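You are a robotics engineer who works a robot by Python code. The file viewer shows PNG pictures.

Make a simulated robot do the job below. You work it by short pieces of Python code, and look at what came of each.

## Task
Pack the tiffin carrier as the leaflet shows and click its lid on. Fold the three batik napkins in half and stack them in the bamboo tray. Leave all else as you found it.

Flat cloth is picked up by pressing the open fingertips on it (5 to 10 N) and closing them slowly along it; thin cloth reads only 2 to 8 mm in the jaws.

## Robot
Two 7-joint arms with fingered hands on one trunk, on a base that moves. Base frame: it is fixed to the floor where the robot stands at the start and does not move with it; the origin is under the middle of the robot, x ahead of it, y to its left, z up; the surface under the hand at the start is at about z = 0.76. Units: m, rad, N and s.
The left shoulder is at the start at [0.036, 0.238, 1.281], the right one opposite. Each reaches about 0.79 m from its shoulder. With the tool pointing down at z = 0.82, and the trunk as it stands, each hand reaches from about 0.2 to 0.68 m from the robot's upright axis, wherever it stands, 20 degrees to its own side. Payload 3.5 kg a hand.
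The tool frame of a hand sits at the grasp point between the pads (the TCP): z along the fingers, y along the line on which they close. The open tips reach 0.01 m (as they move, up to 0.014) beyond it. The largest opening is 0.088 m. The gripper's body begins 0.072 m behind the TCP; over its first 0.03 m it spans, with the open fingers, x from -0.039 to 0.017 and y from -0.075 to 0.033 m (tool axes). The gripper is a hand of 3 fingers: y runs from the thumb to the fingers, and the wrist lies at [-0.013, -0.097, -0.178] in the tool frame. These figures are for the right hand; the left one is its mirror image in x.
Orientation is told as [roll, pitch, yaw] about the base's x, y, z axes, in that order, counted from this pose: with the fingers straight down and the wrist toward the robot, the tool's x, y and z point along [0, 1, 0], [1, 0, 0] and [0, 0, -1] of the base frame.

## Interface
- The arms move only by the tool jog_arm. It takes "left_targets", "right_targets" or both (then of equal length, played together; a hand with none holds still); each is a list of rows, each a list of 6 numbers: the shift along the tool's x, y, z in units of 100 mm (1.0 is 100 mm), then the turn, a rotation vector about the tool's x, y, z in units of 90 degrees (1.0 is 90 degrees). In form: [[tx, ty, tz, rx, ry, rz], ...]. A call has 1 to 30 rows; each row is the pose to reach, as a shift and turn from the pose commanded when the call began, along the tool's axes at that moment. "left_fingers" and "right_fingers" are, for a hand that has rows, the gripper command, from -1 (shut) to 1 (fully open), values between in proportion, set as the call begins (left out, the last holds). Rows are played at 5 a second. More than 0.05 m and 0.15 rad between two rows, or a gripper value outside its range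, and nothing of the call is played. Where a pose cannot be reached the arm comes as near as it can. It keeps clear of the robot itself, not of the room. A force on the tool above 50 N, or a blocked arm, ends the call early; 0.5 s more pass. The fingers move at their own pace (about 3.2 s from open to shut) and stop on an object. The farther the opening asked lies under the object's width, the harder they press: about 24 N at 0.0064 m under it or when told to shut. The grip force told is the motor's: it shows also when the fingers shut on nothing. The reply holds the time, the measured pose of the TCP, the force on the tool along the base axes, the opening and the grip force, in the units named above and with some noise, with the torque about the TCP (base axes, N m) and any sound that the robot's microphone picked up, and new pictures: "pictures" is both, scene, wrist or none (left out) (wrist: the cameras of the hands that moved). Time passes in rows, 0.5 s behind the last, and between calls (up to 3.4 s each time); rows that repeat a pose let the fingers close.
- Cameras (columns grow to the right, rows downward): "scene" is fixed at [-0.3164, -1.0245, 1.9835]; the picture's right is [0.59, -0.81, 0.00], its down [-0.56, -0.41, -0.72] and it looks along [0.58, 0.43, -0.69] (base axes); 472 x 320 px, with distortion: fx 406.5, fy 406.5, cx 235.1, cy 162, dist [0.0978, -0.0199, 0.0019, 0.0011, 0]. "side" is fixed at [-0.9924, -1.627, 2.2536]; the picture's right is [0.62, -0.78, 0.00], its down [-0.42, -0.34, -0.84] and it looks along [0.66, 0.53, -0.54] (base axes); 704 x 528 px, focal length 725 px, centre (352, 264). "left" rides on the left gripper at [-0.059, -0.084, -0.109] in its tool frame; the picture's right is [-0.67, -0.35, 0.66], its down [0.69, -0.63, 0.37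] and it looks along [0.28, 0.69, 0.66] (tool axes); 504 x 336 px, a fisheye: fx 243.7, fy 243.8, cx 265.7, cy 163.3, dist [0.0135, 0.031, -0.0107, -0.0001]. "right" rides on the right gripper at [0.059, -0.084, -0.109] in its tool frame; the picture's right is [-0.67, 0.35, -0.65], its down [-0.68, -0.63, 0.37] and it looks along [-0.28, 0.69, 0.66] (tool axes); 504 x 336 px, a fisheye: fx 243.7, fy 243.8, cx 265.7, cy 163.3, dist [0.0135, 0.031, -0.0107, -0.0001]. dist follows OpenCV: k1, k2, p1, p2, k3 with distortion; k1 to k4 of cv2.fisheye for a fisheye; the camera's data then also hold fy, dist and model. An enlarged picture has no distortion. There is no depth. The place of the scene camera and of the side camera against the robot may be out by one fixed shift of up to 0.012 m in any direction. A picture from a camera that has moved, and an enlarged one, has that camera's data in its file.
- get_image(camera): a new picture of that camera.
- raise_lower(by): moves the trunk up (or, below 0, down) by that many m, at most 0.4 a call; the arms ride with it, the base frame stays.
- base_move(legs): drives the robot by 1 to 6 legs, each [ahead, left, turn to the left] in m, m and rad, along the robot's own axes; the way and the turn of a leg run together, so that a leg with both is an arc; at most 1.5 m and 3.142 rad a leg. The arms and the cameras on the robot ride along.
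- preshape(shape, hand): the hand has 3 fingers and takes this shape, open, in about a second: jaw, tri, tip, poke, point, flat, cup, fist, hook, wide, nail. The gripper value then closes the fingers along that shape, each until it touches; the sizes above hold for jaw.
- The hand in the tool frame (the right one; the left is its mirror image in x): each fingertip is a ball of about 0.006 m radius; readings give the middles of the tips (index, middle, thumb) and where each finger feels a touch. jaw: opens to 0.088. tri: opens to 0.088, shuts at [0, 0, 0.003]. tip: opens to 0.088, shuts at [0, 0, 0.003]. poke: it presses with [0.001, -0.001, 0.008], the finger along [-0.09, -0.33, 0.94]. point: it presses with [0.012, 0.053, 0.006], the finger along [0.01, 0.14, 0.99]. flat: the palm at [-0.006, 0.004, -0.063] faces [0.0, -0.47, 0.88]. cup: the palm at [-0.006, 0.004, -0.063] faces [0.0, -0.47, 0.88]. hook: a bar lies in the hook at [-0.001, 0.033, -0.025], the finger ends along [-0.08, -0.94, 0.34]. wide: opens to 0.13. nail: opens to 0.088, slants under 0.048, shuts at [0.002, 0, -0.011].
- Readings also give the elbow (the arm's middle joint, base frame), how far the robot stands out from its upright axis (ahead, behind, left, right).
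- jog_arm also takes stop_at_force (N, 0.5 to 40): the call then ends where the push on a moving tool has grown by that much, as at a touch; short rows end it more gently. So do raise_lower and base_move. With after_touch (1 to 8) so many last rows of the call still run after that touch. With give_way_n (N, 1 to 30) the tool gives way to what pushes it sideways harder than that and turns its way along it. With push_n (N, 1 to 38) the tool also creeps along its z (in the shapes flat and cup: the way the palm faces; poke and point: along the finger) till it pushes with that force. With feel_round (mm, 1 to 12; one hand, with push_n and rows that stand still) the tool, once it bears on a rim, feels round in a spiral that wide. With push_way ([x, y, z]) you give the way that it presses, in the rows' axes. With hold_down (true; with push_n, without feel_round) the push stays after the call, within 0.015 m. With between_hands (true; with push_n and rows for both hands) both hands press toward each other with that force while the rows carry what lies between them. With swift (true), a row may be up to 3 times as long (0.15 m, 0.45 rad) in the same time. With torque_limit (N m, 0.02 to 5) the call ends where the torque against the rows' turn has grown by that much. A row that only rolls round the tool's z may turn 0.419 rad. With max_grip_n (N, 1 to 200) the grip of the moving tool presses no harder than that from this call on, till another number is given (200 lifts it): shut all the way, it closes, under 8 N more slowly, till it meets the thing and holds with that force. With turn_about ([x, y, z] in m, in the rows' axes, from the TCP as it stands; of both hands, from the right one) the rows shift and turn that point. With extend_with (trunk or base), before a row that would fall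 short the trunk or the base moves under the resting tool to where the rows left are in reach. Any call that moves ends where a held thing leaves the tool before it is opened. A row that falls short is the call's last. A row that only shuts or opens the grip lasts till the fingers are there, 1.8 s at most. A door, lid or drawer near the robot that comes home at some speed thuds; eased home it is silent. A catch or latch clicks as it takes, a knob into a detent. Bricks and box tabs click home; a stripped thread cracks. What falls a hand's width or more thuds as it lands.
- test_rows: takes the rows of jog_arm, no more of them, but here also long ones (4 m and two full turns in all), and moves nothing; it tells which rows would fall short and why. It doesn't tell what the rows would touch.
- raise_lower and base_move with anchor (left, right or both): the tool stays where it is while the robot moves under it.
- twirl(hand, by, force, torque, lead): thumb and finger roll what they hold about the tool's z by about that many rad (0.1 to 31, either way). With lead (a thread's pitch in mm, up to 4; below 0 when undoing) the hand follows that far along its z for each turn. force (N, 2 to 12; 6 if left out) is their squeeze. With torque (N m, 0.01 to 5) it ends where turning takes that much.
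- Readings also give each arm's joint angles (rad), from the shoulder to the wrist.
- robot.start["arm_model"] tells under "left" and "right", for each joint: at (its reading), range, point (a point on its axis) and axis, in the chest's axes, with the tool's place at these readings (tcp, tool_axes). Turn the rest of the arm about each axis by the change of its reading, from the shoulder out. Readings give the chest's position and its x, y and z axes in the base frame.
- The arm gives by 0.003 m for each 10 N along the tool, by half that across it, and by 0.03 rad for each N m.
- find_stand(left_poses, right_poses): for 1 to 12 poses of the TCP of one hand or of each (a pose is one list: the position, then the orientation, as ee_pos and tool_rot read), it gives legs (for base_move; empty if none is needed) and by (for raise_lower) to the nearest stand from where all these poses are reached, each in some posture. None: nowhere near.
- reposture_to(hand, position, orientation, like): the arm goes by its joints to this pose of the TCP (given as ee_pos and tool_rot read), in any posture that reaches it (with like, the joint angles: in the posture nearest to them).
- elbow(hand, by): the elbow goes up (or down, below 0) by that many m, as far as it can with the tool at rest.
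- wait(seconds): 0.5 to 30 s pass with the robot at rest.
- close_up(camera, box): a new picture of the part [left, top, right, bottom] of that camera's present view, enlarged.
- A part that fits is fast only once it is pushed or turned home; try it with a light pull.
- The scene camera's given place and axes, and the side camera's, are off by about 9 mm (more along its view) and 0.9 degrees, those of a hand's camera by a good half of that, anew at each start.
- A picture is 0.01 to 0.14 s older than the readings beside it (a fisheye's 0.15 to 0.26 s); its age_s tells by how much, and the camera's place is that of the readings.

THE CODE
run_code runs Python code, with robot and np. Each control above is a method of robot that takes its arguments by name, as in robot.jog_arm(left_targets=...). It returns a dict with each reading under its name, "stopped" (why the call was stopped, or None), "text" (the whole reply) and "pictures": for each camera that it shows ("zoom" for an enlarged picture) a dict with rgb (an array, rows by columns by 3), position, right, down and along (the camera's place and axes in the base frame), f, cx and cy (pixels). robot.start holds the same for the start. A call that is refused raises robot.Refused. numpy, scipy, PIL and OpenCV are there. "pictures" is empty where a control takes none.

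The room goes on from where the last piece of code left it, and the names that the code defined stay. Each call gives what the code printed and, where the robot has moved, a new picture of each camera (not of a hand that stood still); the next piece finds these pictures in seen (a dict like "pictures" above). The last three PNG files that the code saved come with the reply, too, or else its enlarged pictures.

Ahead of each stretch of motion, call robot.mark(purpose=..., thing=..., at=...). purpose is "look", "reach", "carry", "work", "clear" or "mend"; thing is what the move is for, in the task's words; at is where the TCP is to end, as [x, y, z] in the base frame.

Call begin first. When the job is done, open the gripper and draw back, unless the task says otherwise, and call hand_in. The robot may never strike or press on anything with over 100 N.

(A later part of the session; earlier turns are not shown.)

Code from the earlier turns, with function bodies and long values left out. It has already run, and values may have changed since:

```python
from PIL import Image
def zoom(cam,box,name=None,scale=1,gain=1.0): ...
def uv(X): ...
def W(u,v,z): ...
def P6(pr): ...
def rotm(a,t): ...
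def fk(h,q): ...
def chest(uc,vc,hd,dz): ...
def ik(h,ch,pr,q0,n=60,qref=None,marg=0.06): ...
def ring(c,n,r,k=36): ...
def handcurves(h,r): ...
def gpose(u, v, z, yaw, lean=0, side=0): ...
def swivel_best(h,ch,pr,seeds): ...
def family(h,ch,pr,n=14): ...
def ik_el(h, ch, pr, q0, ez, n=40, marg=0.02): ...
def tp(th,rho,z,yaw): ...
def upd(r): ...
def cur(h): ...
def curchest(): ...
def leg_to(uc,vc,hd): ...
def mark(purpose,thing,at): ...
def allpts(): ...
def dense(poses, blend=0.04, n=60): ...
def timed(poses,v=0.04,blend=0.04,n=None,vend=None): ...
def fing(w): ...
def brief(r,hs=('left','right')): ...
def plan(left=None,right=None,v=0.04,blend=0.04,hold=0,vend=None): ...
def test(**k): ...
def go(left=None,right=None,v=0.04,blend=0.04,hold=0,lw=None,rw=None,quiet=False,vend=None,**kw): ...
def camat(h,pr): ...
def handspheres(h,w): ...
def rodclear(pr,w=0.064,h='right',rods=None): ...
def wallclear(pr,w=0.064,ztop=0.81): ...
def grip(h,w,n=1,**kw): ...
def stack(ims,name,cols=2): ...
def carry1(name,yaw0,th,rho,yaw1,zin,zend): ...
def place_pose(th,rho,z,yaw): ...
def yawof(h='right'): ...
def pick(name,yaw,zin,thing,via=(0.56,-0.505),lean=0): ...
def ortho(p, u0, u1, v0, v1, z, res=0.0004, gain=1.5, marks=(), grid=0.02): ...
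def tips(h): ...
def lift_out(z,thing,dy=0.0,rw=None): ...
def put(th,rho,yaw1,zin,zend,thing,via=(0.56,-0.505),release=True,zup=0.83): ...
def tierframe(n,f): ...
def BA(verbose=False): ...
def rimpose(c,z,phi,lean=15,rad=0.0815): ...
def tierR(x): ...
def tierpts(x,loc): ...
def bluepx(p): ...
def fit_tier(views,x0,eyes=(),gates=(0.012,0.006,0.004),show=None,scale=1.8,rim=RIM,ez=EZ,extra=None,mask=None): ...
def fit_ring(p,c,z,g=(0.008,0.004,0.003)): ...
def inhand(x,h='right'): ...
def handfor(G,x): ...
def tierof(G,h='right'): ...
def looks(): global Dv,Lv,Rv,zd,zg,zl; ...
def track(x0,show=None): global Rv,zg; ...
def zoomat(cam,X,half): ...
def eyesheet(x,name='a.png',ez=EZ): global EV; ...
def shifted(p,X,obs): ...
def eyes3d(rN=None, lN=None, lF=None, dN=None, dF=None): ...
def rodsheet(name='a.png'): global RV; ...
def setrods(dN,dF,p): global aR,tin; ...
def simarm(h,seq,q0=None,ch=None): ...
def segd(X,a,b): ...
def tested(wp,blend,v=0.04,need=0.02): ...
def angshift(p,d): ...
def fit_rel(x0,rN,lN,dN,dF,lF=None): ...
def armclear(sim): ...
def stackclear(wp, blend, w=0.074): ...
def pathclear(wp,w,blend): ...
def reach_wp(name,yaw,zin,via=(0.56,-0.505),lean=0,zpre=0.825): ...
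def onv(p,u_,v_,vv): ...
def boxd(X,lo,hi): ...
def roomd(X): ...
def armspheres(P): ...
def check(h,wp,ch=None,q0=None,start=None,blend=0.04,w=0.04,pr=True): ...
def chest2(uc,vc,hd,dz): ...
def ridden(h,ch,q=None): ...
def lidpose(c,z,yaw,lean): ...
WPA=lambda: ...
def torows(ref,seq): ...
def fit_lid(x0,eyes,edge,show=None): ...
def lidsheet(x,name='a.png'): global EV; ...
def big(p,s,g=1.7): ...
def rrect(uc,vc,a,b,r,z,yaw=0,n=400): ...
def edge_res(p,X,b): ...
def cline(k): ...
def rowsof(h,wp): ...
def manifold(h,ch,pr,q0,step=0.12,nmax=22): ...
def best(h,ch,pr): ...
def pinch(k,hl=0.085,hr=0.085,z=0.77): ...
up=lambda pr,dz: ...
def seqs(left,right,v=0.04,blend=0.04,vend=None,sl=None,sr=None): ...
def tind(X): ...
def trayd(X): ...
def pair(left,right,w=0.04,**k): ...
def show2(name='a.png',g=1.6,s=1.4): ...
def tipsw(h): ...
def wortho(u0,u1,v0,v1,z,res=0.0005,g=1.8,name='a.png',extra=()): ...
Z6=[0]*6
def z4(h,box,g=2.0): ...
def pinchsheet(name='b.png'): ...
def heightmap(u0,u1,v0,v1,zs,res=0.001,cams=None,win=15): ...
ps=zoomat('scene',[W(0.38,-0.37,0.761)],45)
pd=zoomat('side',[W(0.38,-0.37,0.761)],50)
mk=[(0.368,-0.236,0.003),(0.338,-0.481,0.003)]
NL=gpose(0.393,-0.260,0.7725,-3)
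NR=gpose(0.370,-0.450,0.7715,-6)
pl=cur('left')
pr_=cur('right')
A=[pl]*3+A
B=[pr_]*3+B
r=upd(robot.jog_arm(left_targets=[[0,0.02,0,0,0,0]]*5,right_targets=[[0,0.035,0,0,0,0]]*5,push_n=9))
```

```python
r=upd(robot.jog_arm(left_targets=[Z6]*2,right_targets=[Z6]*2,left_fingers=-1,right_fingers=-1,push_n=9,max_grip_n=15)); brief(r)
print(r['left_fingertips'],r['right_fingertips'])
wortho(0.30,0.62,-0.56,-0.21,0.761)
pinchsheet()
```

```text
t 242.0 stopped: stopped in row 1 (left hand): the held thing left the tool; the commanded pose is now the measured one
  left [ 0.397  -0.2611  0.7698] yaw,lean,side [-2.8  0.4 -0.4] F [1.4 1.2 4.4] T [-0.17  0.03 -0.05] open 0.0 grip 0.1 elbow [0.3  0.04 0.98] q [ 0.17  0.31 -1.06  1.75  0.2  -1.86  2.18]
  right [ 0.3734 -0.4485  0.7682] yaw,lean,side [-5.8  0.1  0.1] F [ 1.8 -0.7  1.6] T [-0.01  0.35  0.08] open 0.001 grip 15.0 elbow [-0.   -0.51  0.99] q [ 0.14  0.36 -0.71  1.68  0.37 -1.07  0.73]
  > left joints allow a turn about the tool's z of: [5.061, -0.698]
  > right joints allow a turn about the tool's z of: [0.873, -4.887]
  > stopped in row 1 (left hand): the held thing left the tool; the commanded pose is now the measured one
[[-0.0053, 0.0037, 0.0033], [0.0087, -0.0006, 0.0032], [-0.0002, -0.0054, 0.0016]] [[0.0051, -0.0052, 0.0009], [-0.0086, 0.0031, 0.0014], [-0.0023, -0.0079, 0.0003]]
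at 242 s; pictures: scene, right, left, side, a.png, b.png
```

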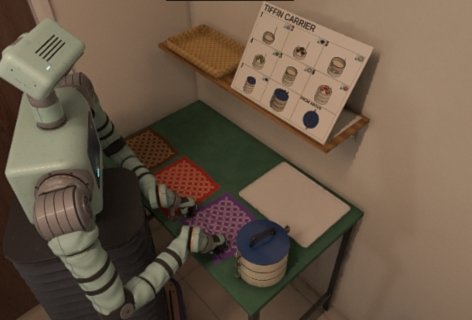

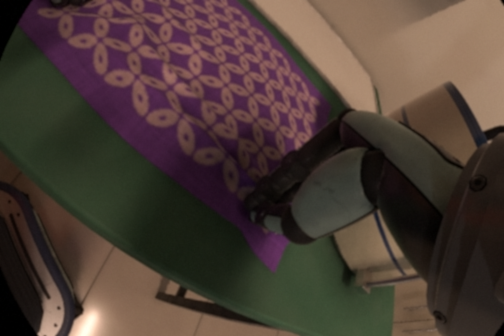

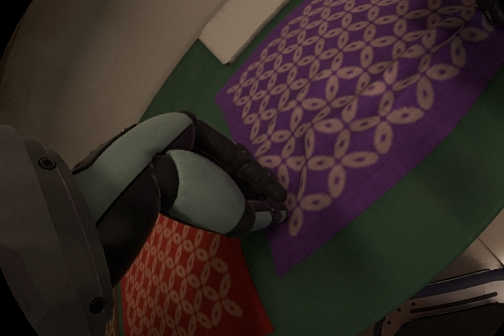

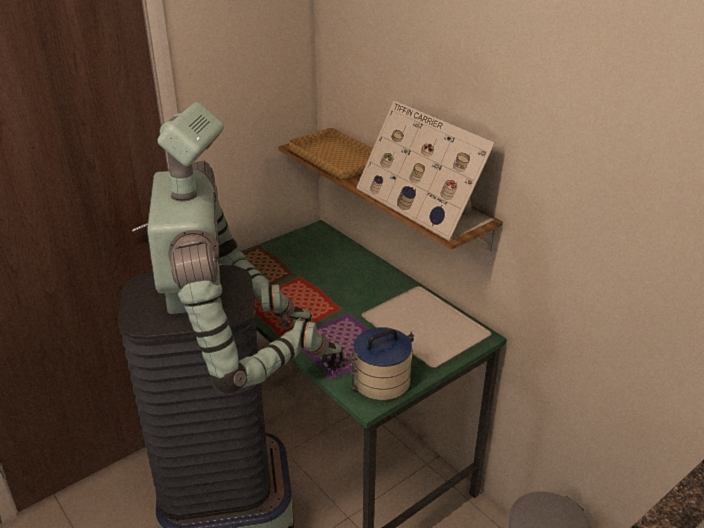

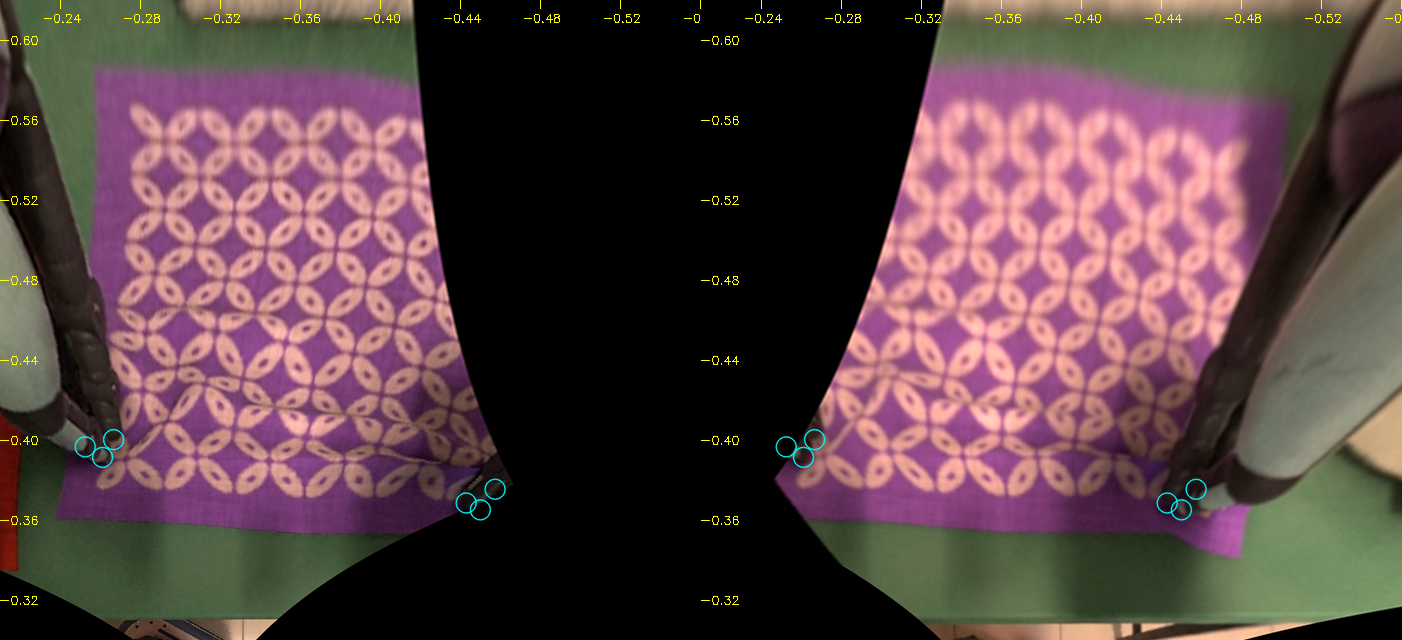

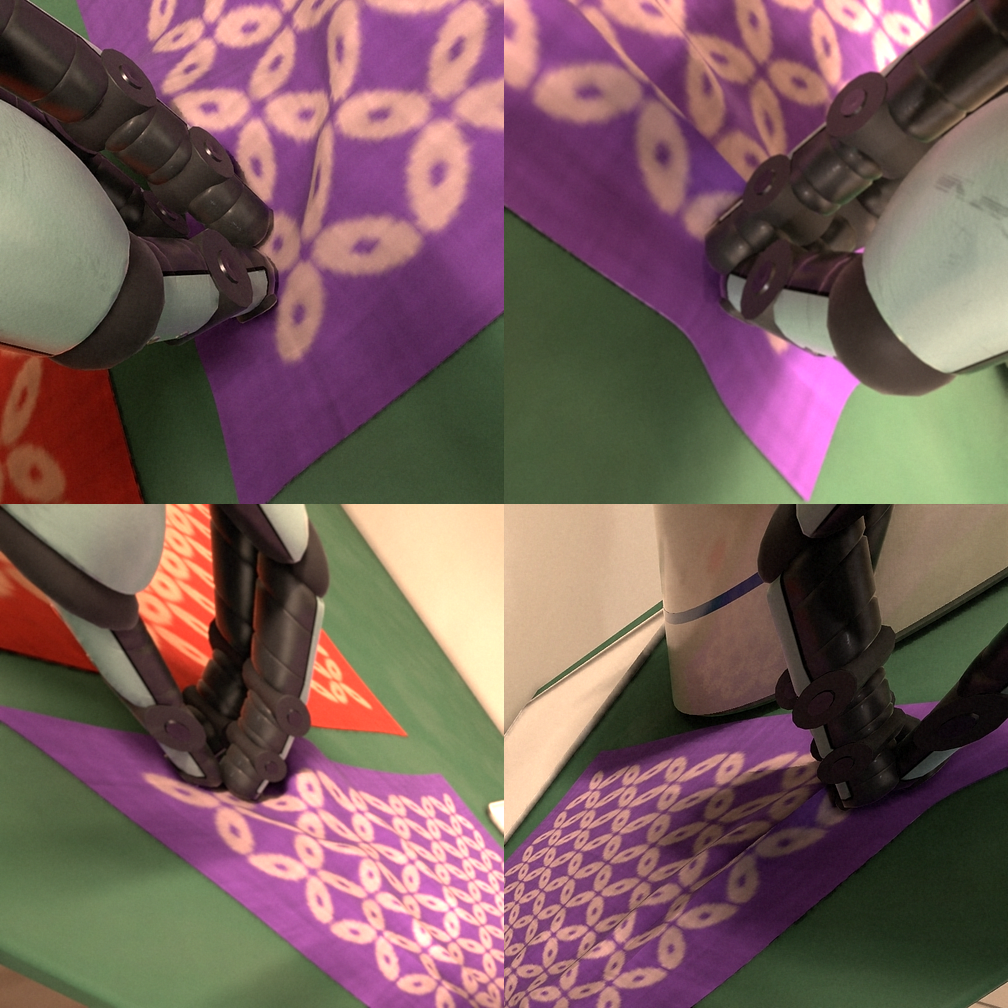

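```python
NL=gpose(0.356,-0.268,0.7715,-3)
pl=cur('left'); pr_=cur('right')
mark('mend','purple batik napkin',NL[0])
wl=[up(pl,0.010),up(NL,0.010),NL]; wr=[up(pr_,0.014)]
check('left',wl,blend=0.005); pair(wl,wr,blend=0.005)
test(left=wl,right=wr,blend=0.005,v=0.012,vend=0.004)
r=go(left=wl,right=wr,blend=0.005,v=0.012,vend=0.004,lw=0.032)
wortho(0.30,0.62,-0.56,-0.21,0.761)
pinchsheet()
```

```text
left arm {} hand {'table': 0.001} err 0.0001 margin 0.64(j2) |q6|min 1.89 q [ 0.12  0.23 -1.1   1.75  0.16 -1.94  2.22] elbow [0.28 0.04 0.98]
5 rows; min gap hands,tiffin,tray [0.023 0.036 0.592] at rows [2 0 0]
7 rows; every row is in reach
left fingertips at the last pose, as now bent (base frame): [[0.297, -0.343, 0.766], [0.294, -0.326, 0.765], [0.287, -0.335, 0.766]]
right fingertips at the last pose, as now bent (base frame): [[0.268, -0.51, 0.781], [0.271, -0.527, 0.781], [0.263, -0.516, 0.782]]
t 244.0 stopped: None
  left [ 0.3551 -0.2685  0.7703] yaw,lean,side [-2.8 -0.  -0.1] F [1.3 1.2 2.2] T [-0.08  0.17 -0.06] open 0.0302 grip 0.0 elbow [0.28 0.04 0.98] q [ 0.11  0.24 -1.11  1.75  0.16 -1.94  2.22]
  right [ 0.3733 -0.4491  0.7813] yaw,lean,side [-5.8  0.1  0.1] F [ 0.4  0.2 -1.1] T [-0.1   0.07 -0.04] open 0.0004 grip 14.3 elbow [-0.   -0.51  0.99] q [ 0.13  0.36 -0.7   1.73  0.39 -1.12  0.73]
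  > left joints allow a turn about the tool's z of: [4.363, -0.524]
  > right joints allow a turn about the tool's z of: [0.873, -4.887]
at 244 s; pictures: scene, right, left, side, a.png, b.png
```

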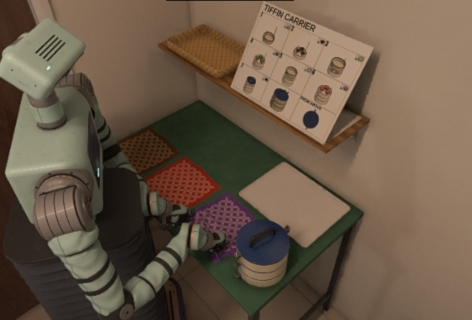

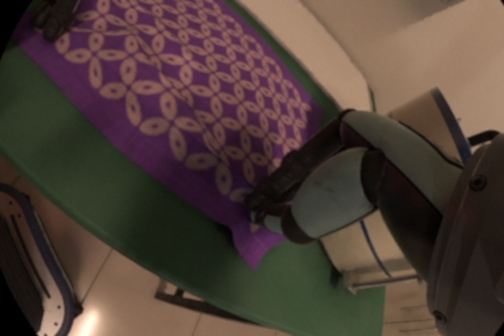

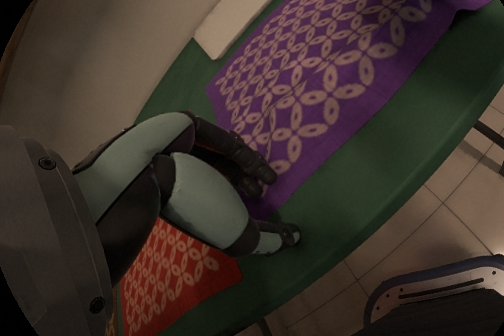

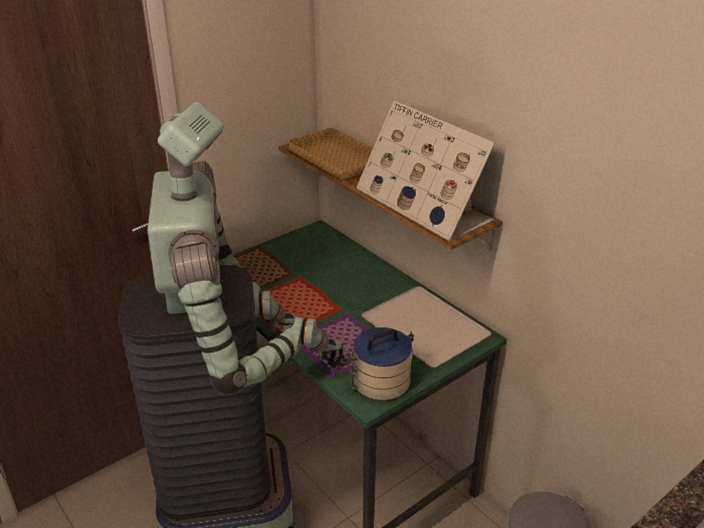

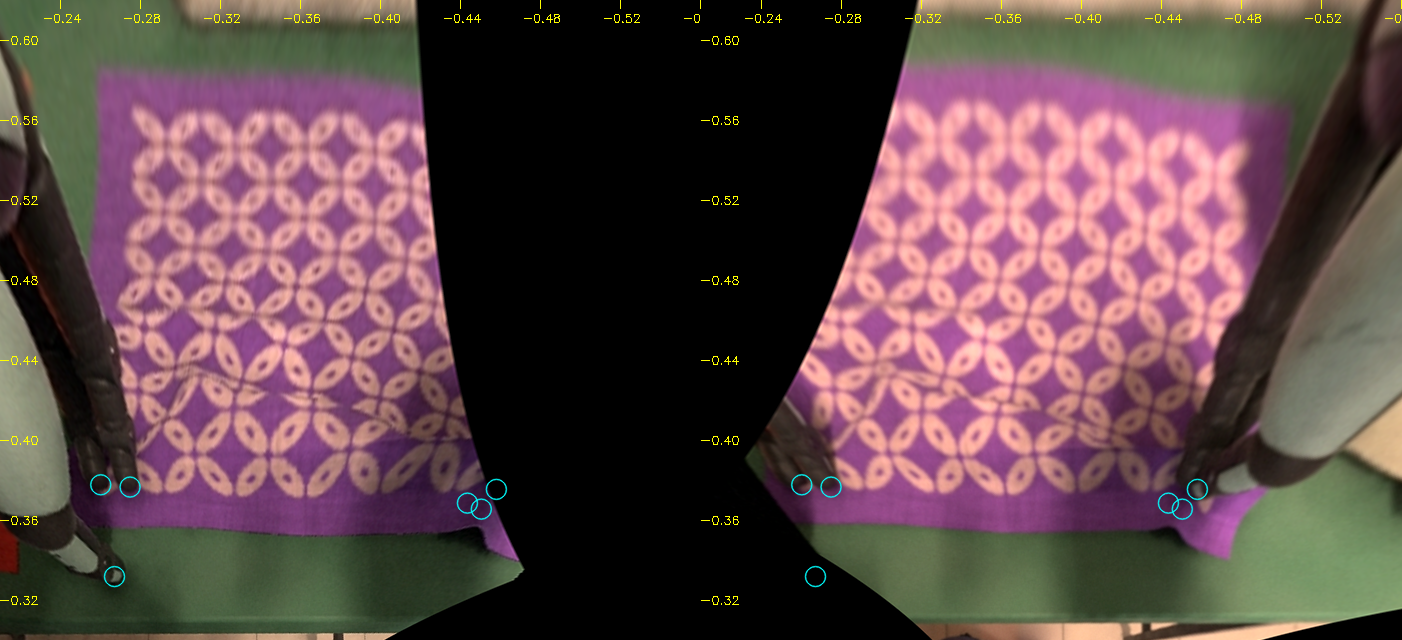

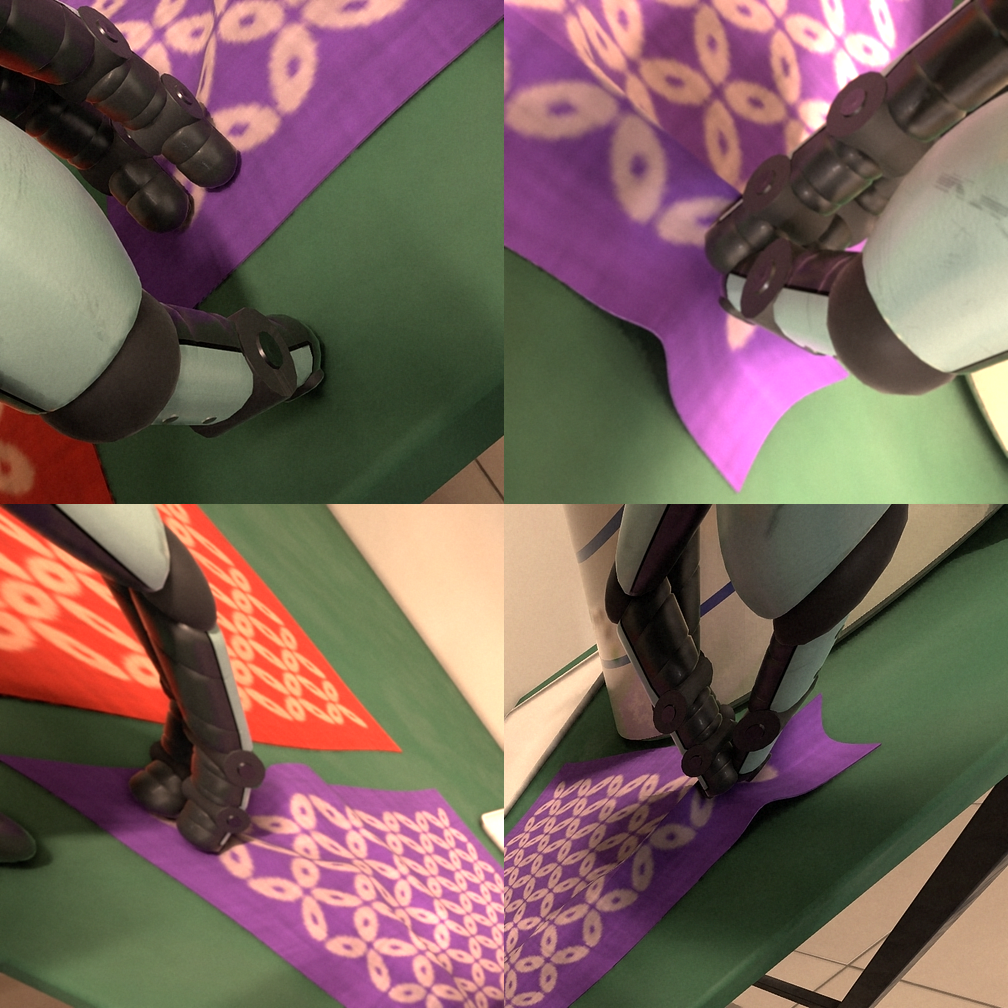

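```python
mark('work','purple batik napkin',W(0.355,-0.268,0.769))
r=upd(robot.jog_arm(left_targets=[Z6]*3,push_n=8)); brief(r,['left'])
r=upd(robot.jog_arm(left_targets=[Z6]*2,left_fingers=-1,push_n=8,max_grip_n=15)); brief(r,['left'])
print(r['left_fingertips'],r['right_fingertips'])
wortho(0.30,0.62,-0.56,-0.21,0.761)
pinchsheet()
```

```text
t 245.0 stopped: None
  left [ 0.3552 -0.2687  0.7699] yaw,lean,side [-2.8  0.1 -0.2] F [1.1 2.  9.4] T [-0.17  0.11 -0.05] open 0.0311 grip 0.1 elbow [0.28 0.04 0.98] q [ 0.11  0.24 -1.11  1.75  0.15 -1.93  2.23]
  > left_mean force: [1.53, 1.6, 5.9]
  > left_touch: [-, -, [-0.0029, -0.0255, 0.0099]]
  > right_mean force: [0.22, -0.03, -1.1]
  > left joints allow a turn about the tool's z of: [4.538, -0.524]
t 248.9 stopped: None
  left [ 0.3571 -0.2687  0.7695] yaw,lean,side [-2.7  0.4 -0.2] F [ 2.9 -0.2  7.3] T [-0.09 -0.39  0.02] open 0.0 grip 15.3 elbow [0.28 0.04 0.98] q [ 0.11  0.24 -1.11  1.75  0.15 -1.93  2.23]
  > left_mean force: [3.09, -0.74, 7.55]
  > right_mean force: [1.14, 0.01, -0.7]
  > left joints allow a turn about the tool's z of: [4.538, -0.524]
[[-0.0054, 0.0156, 0.0024], [0.0085, 0.0022, 0.0011], [-0.0008, 0.0107, -0.0015]] [[0.0051, -0.0052, 0.0009], [-0.0086, 0.0031, 0.0014], [-0.0021, -0.0075, 0.0015]]
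at 249 s; pictures: scene, left, side, a.png, b.png
```

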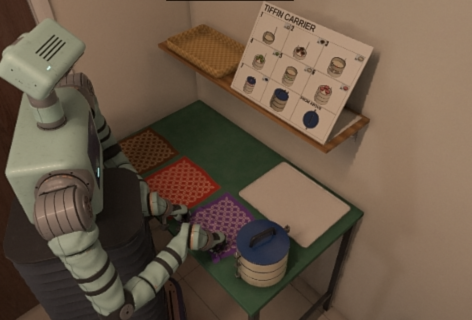

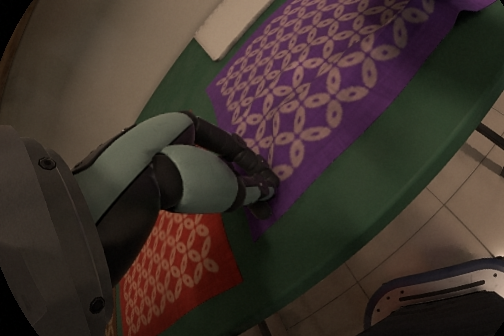

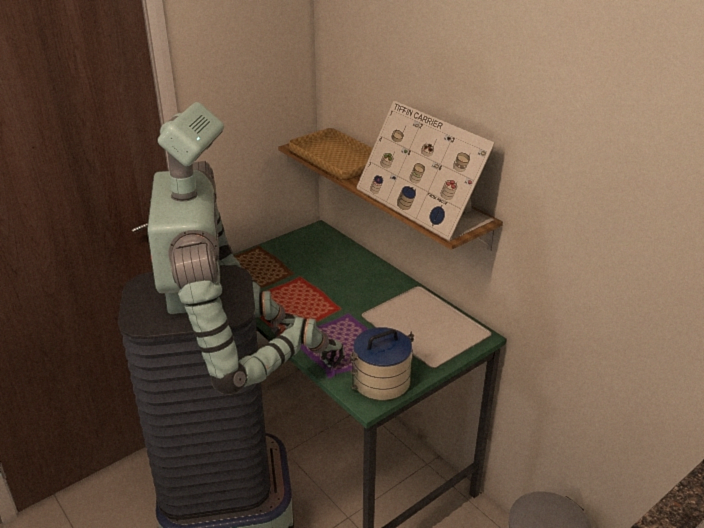

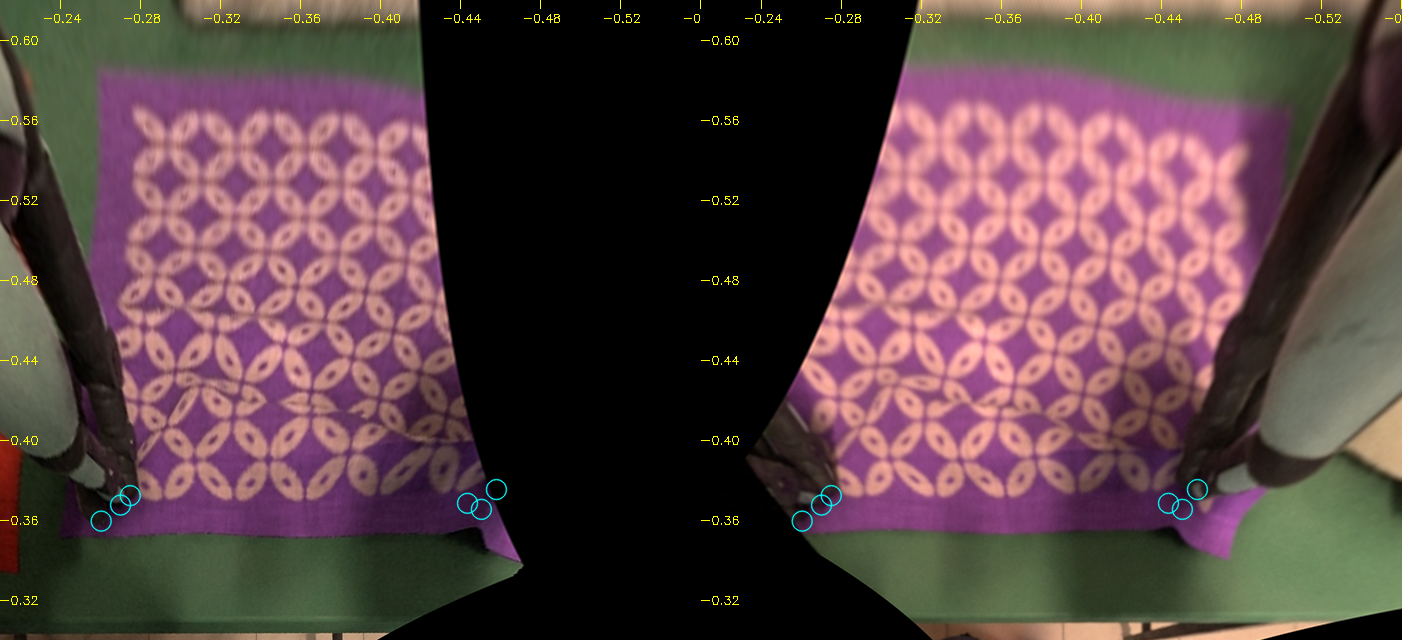

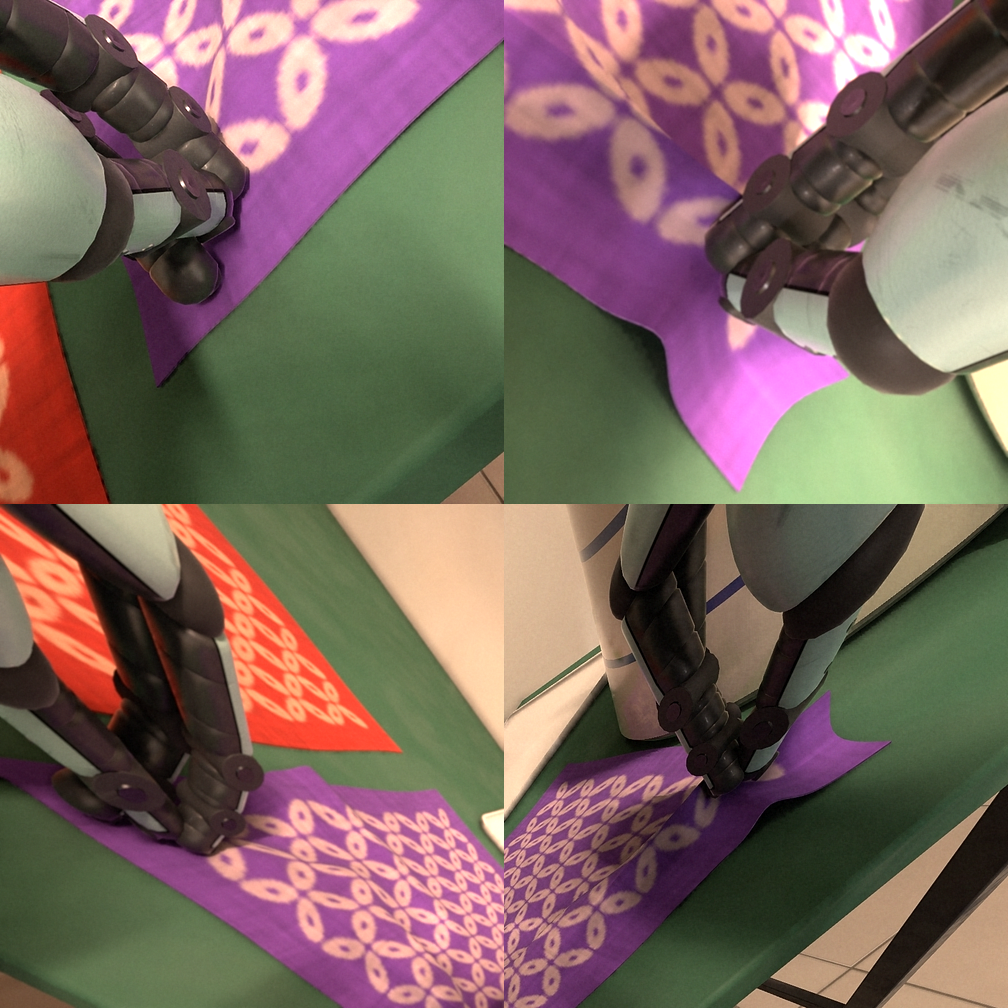

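```python
wl=[gpose(0.357,-0.268,0.805,-3)]; wr=[gpose(0.371,-0.449,0.805,-6)]
mark('work','purple batik napkin',wr[0][0])
r=go(left=wl,right=wr,v=0.012,vend=0.005)
print(r['left_fingertips'],r['right_fingertips'])
show2('a.png')
pinchsheet()
```

```text
t 250.4 stopped: None
  left [ 0.3558 -0.2678  0.8023] yaw,lean,side [-3.2 -0.4  0.2] F [0.9 0.1 0. ] T [ 0.03  0.16 -0.08] open 0.0029 grip 0.0 elbow [0.27 0.04 0.98] q [ 0.07  0.22 -1.05  1.87  0.18 -2.03  2.16]
  right [ 0.3709 -0.449   0.8052] yaw,lean,side [-5.8  0.1  0.1] F [ 1.2 -0.5 -1.3] T [ 0.1   0.21 -0.05] open 0.0004 grip 15.1 elbow [-0.01 -0.51  0.99] q [ 0.13  0.37 -0.68  1.82  0.44 -1.22  0.75]
  > left joints allow a turn about the tool's z of: [4.189, -0.349]
  > right joints allow a turn about the tool's z of: [0.873, -5.061]
[[-0.0044, 0.0147, 0.0044], [0.0097, 0.0057, 0.0018], [-0.0017, 0.0013, 0.0005]] [[0.0051, -0.0052, 0.0009], [-0.0086, 0.0031, 0.0014], [-0.0021, -0.0075, 0.0015]]
at 250 s; pictures: scene, right, left, side, a.png, b.png
```

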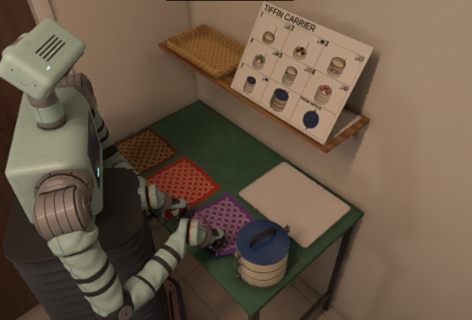

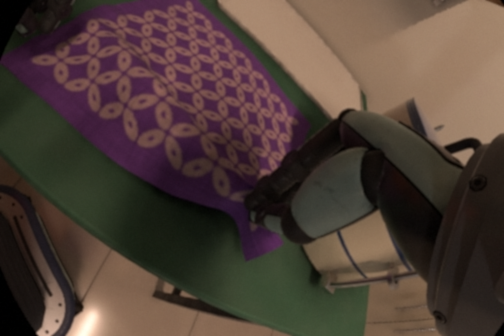

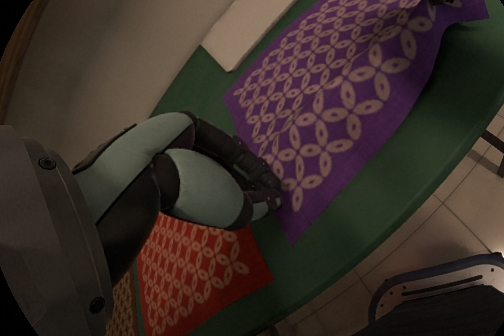

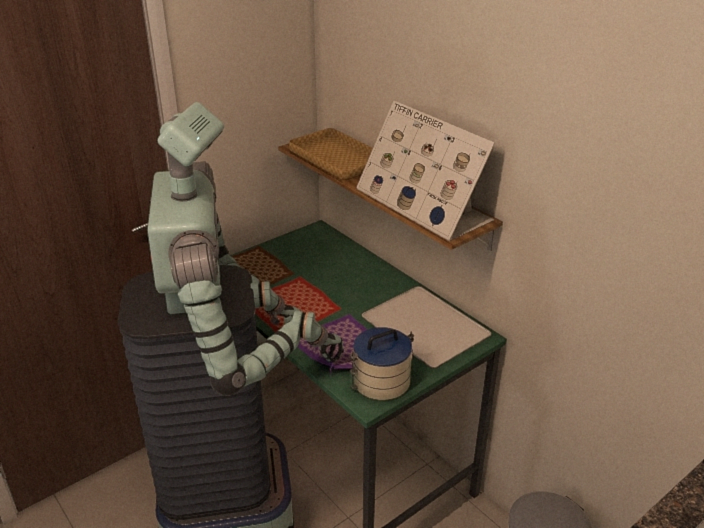

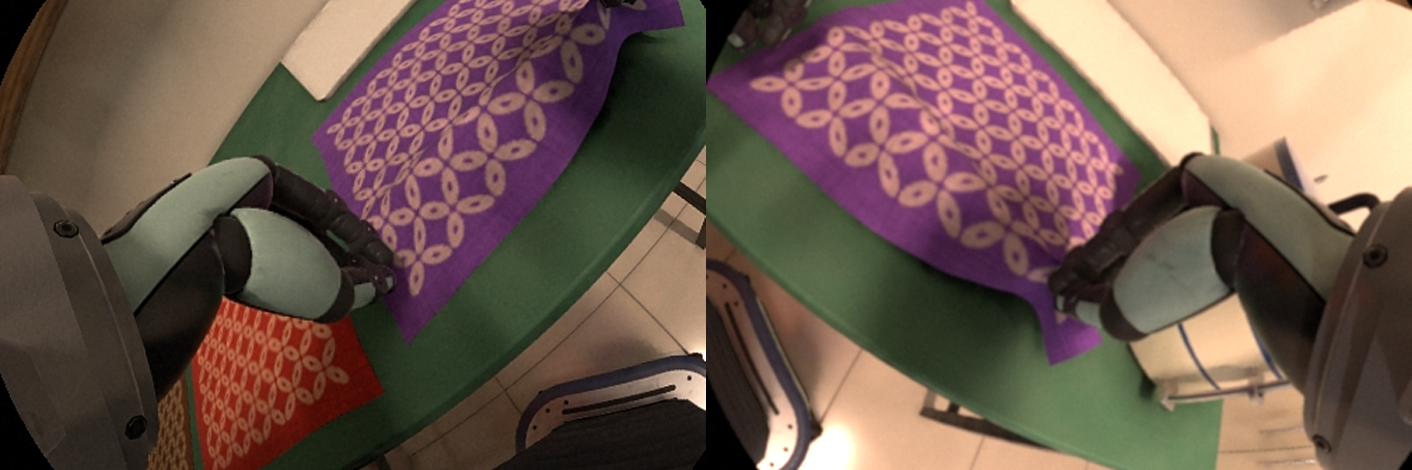

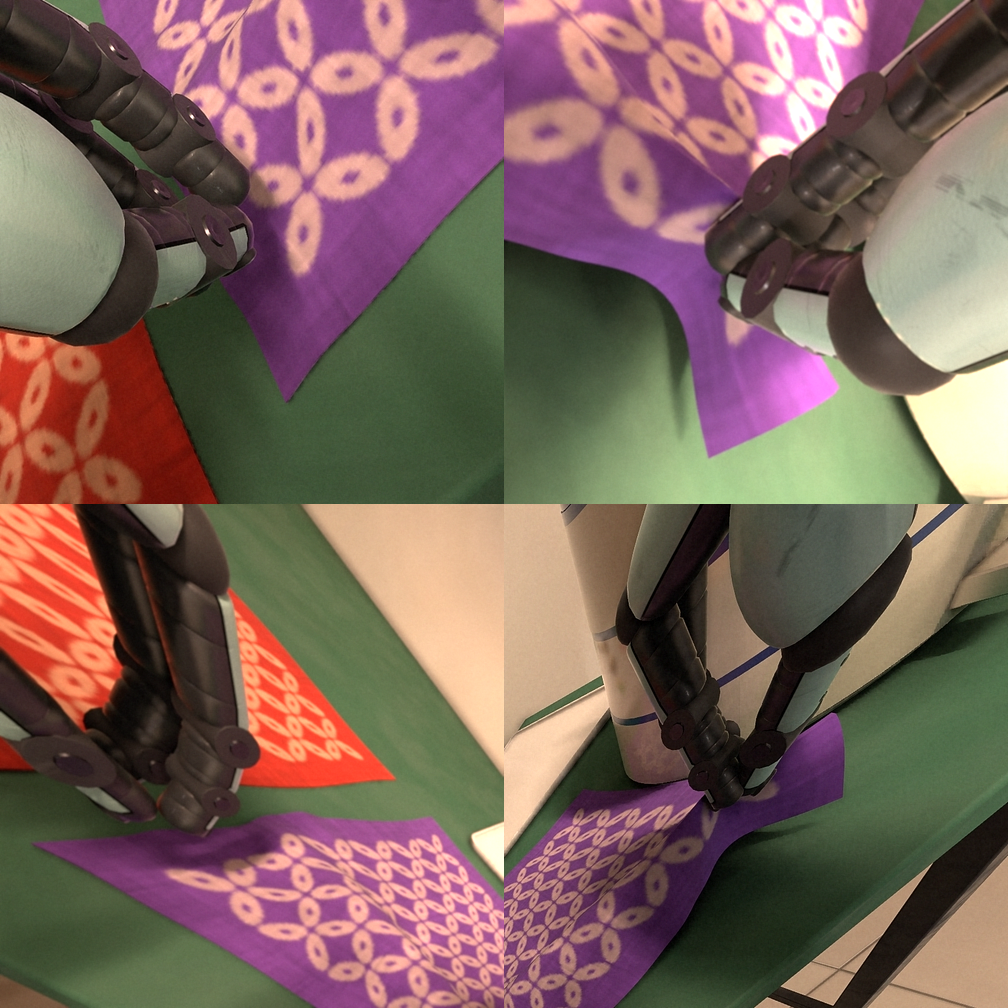

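```python
wortho(0.30,0.50,-0.42,-0.21,0.761,res=0.0003)
print(tipsw('left'))
```

```text
[[ 0.3703 -0.273   0.7978]
 [ 0.3621 -0.2584  0.8005]
 [ 0.357  -0.2695  0.8018]]
at 250 s; pictures: a.png
```

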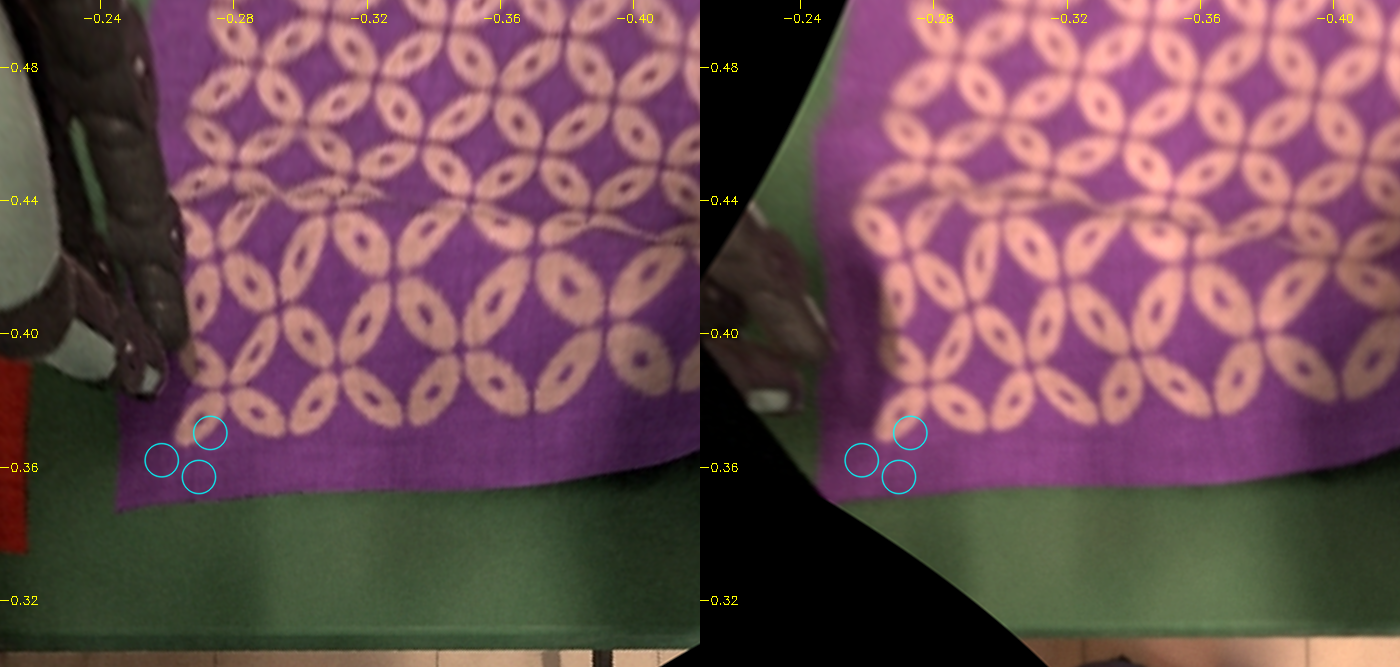

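```python
NL=gpose(0.378,-0.269,0.771,-1,1.3)
mark('mend','purple batik napkin',NL[0])
r=go(left=[up(NL,0.015),NL],v=0.008,blend=0.008,vend=0.003,lw=0.03)
r=upd(robot.jog_arm(left_targets=[Z6]*4,push_n=9)); brief(r,['left']); print(tipsw('left'))
```

```text
t 252.1 stopped: None
  left [ 0.3779 -0.2691  0.7709] yaw,lean,side [-1.2  1.1  0.1] F [0.2 0.8 0.5] T [-0.14  0.07 -0.11] open 0.0273 grip 0.0 elbow [0.28 0.03 0.98] q [ 0.13  0.24 -1.06  1.73  0.16 -1.92  2.21]
  > left joints allow a turn about the tool's z of: [4.712, -0.524]
t 253.5 stopped: None
  left [ 0.3771 -0.2694  0.77  ] yaw,lean,side [-1.2  0.9  0.1] F [0.3 1.5 9.4] T [0.04 0.23 0.04] open 0.0314 grip 0.1 elbow [0.28 0.03 0.98] q [ 0.13  0.24 -1.06  1.73  0.16 -1.92  2.21]
  > left_mean force: [0.24, 1.0, 8.17]
  > right_mean force: [1.15, -0.77, -1.38]
  > left joints allow a turn about the tool's z of: [4.712, -0.524]
[[ 0.3982 -0.2739  0.7682]
 [ 0.399  -0.2609  0.7671]
 [ 0.3549 -0.2682  0.7674]]
at 253 s; pictures: scene, left, side
```

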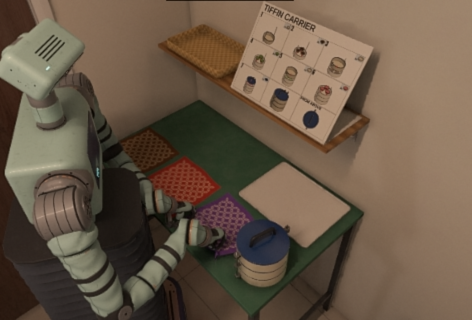

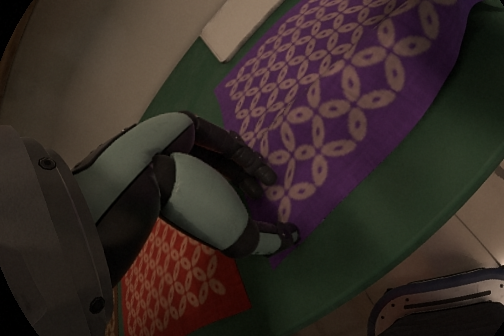

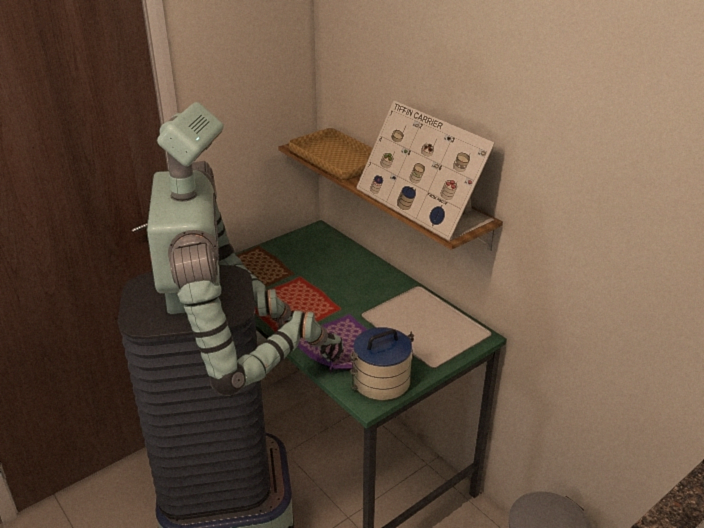

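```python
mark('work','purple batik napkin',cur('left')[0])
r=upd(robot.jog_arm(left_targets=[Z6]*2,left_fingers=-1,push_n=9,max_grip_n=15)); brief(r,['left'])
print(r['left_fingertips'])
wortho(0.30,0.50,-0.42,-0.21,0.761,res=0.0003)
pinchsheet()
```

```text
t 256.2 stopped: None
  left [ 0.3766 -0.2699  0.7687] yaw,lean,side [-1.2  1.   0.1] F [0.4 0.4 3.3] T [-0.17  0.3  -0.1 ] open 0.0 grip 15.4 elbow [0.28 0.03 0.98] q [ 0.13  0.24 -1.06  1.72  0.15 -1.91  2.21]
  > left_mean force: [-0.14, 0.81, 3.62]
  > right_mean force: [0.97, 0.24, -1.88]
  > left joints allow a turn about the tool's z of: [4.712, -0.524]
[[-0.0044, -0.0035, 0.0008], [0.0098, -0.0047, 0.001], [0.0014, -0.0079, 0.0006]]
at 256 s; pictures: scene, left, side, a.png, b.png
```

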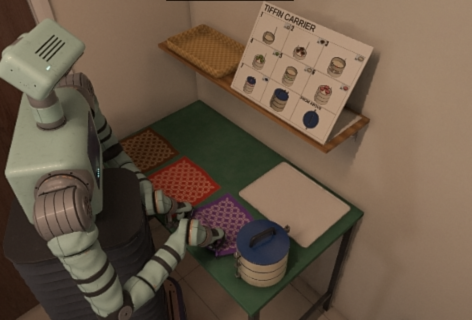

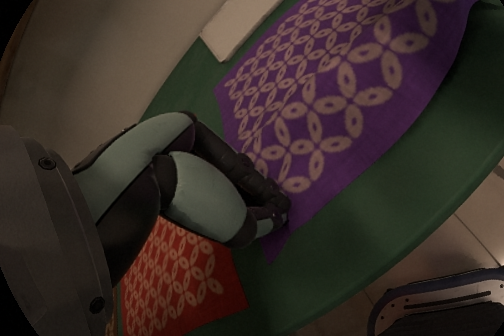

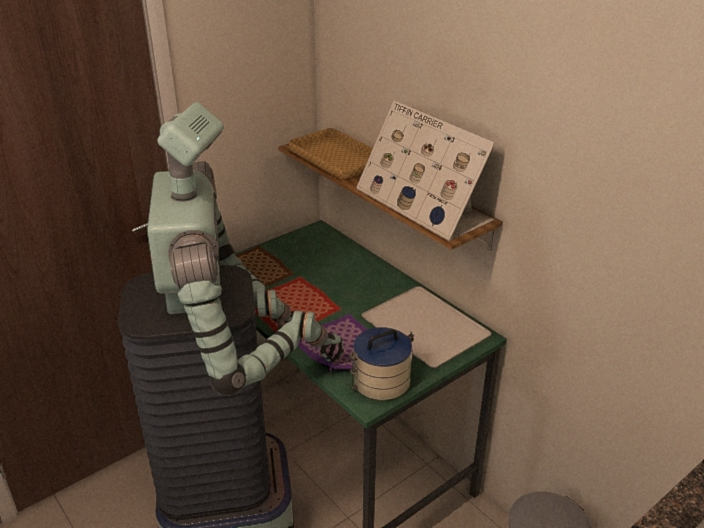

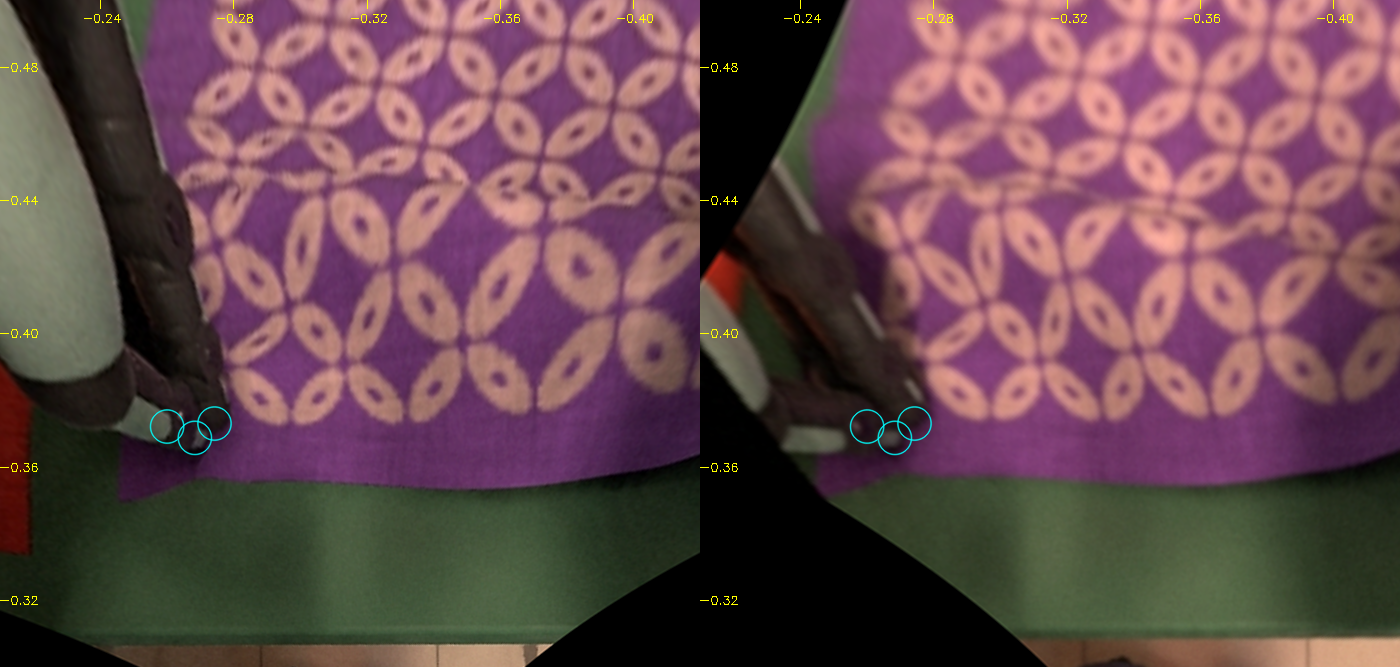

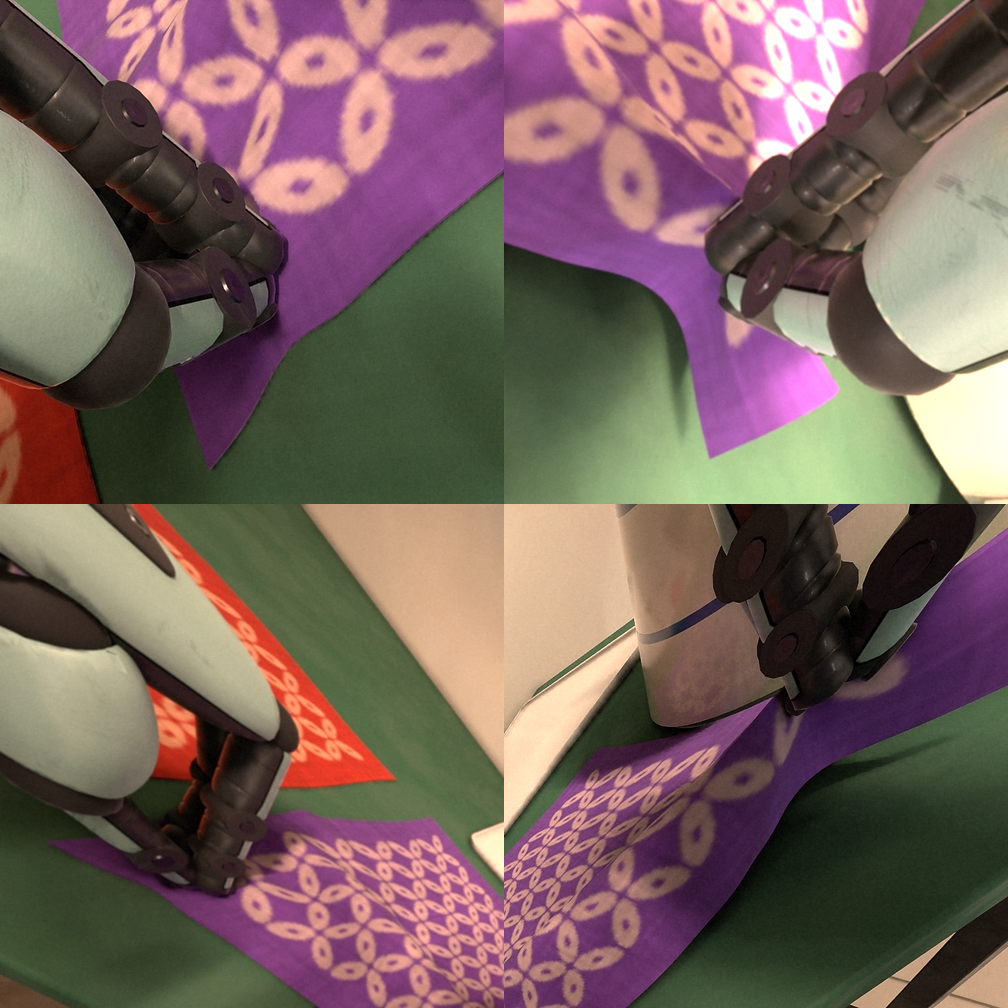

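```python
wl=[gpose(0.376,-0.268,0.81,-2,0.5),gpose(0.39,-0.262,0.86,-3),gpose(0.435,-0.258,0.89,-5)]
wr=[gpose(0.369,-0.449,0.825,-6),gpose(0.38,-0.447,0.865,-7),gpose(0.425,-0.444,0.89,-10,0,-2)]
check('left',wl); check('right',wr); pair(wl,wr,w=0.0,v=0.018)
mark('work','purple batik napkin',wr[-1][0])
r=go(left=wl,right=wr,v=0.018,vend=0.005)
show2('a.png')
z1=zoom('side',[280,270,400,390],'b.png',gain=1.6)
```

```text
left arm {} hand {'table': 0.005} err 0.0 margin 0.43(j4) |q6|min 1.93 q [ 0.15  0.25 -0.79  2.09  0.42 -2.21  1.94] elbow [0.3  0.03 0.98]
right arm {} hand {'table': 0.042, 'tiffin': 0.016} err 0.0 margin 0.57(j4) |q6|min 1.24 q [ 0.29  0.22 -0.59  1.87  0.54 -1.61  0.88] elbow [ 0.06 -0.5   0.99]
10 rows; min gap hands,tiffin,tray [0.018 0.035 0.438] at rows [9 7 9]
t 257.0 stopped: stopped in row 3 (left hand): the held thing left the tool; the commanded pose is now the measured one
  left [ 0.377  -0.2677  0.7941] yaw,lean,side [-1.8  0.9  0.1] F [ 0.8 -0.1 -0.6] T [0.12 0.01 0.02] open 0.0 grip 14.7 elbow [0.28 0.04 0.98] q [ 0.1   0.24 -1.03  1.82  0.17 -1.99  2.16]
  right [ 0.3705 -0.4483  0.8255] yaw,lean,side [-6.3 -0.2 -0.2] F [ 1.2 -1.1 -1.1] T [ 0.12 -0.17  0.18] open 0.0004 grip 14.9 elbow [-0.01 -0.51  0.99] q [ 0.13  0.36 -0.66  1.88  0.48 -1.32  0.77]
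  > left joints allow a turn about the tool's z of: [4.538, -0.524]
  > right joints allow a turn about the tool's z of: [0.873, -5.061]
  > stopped in row 3 (left hand): the held thing left the tool; the commanded pose is now the measured one
at 257 s; pictures: scene, right, left, side, a.png, b.png
```

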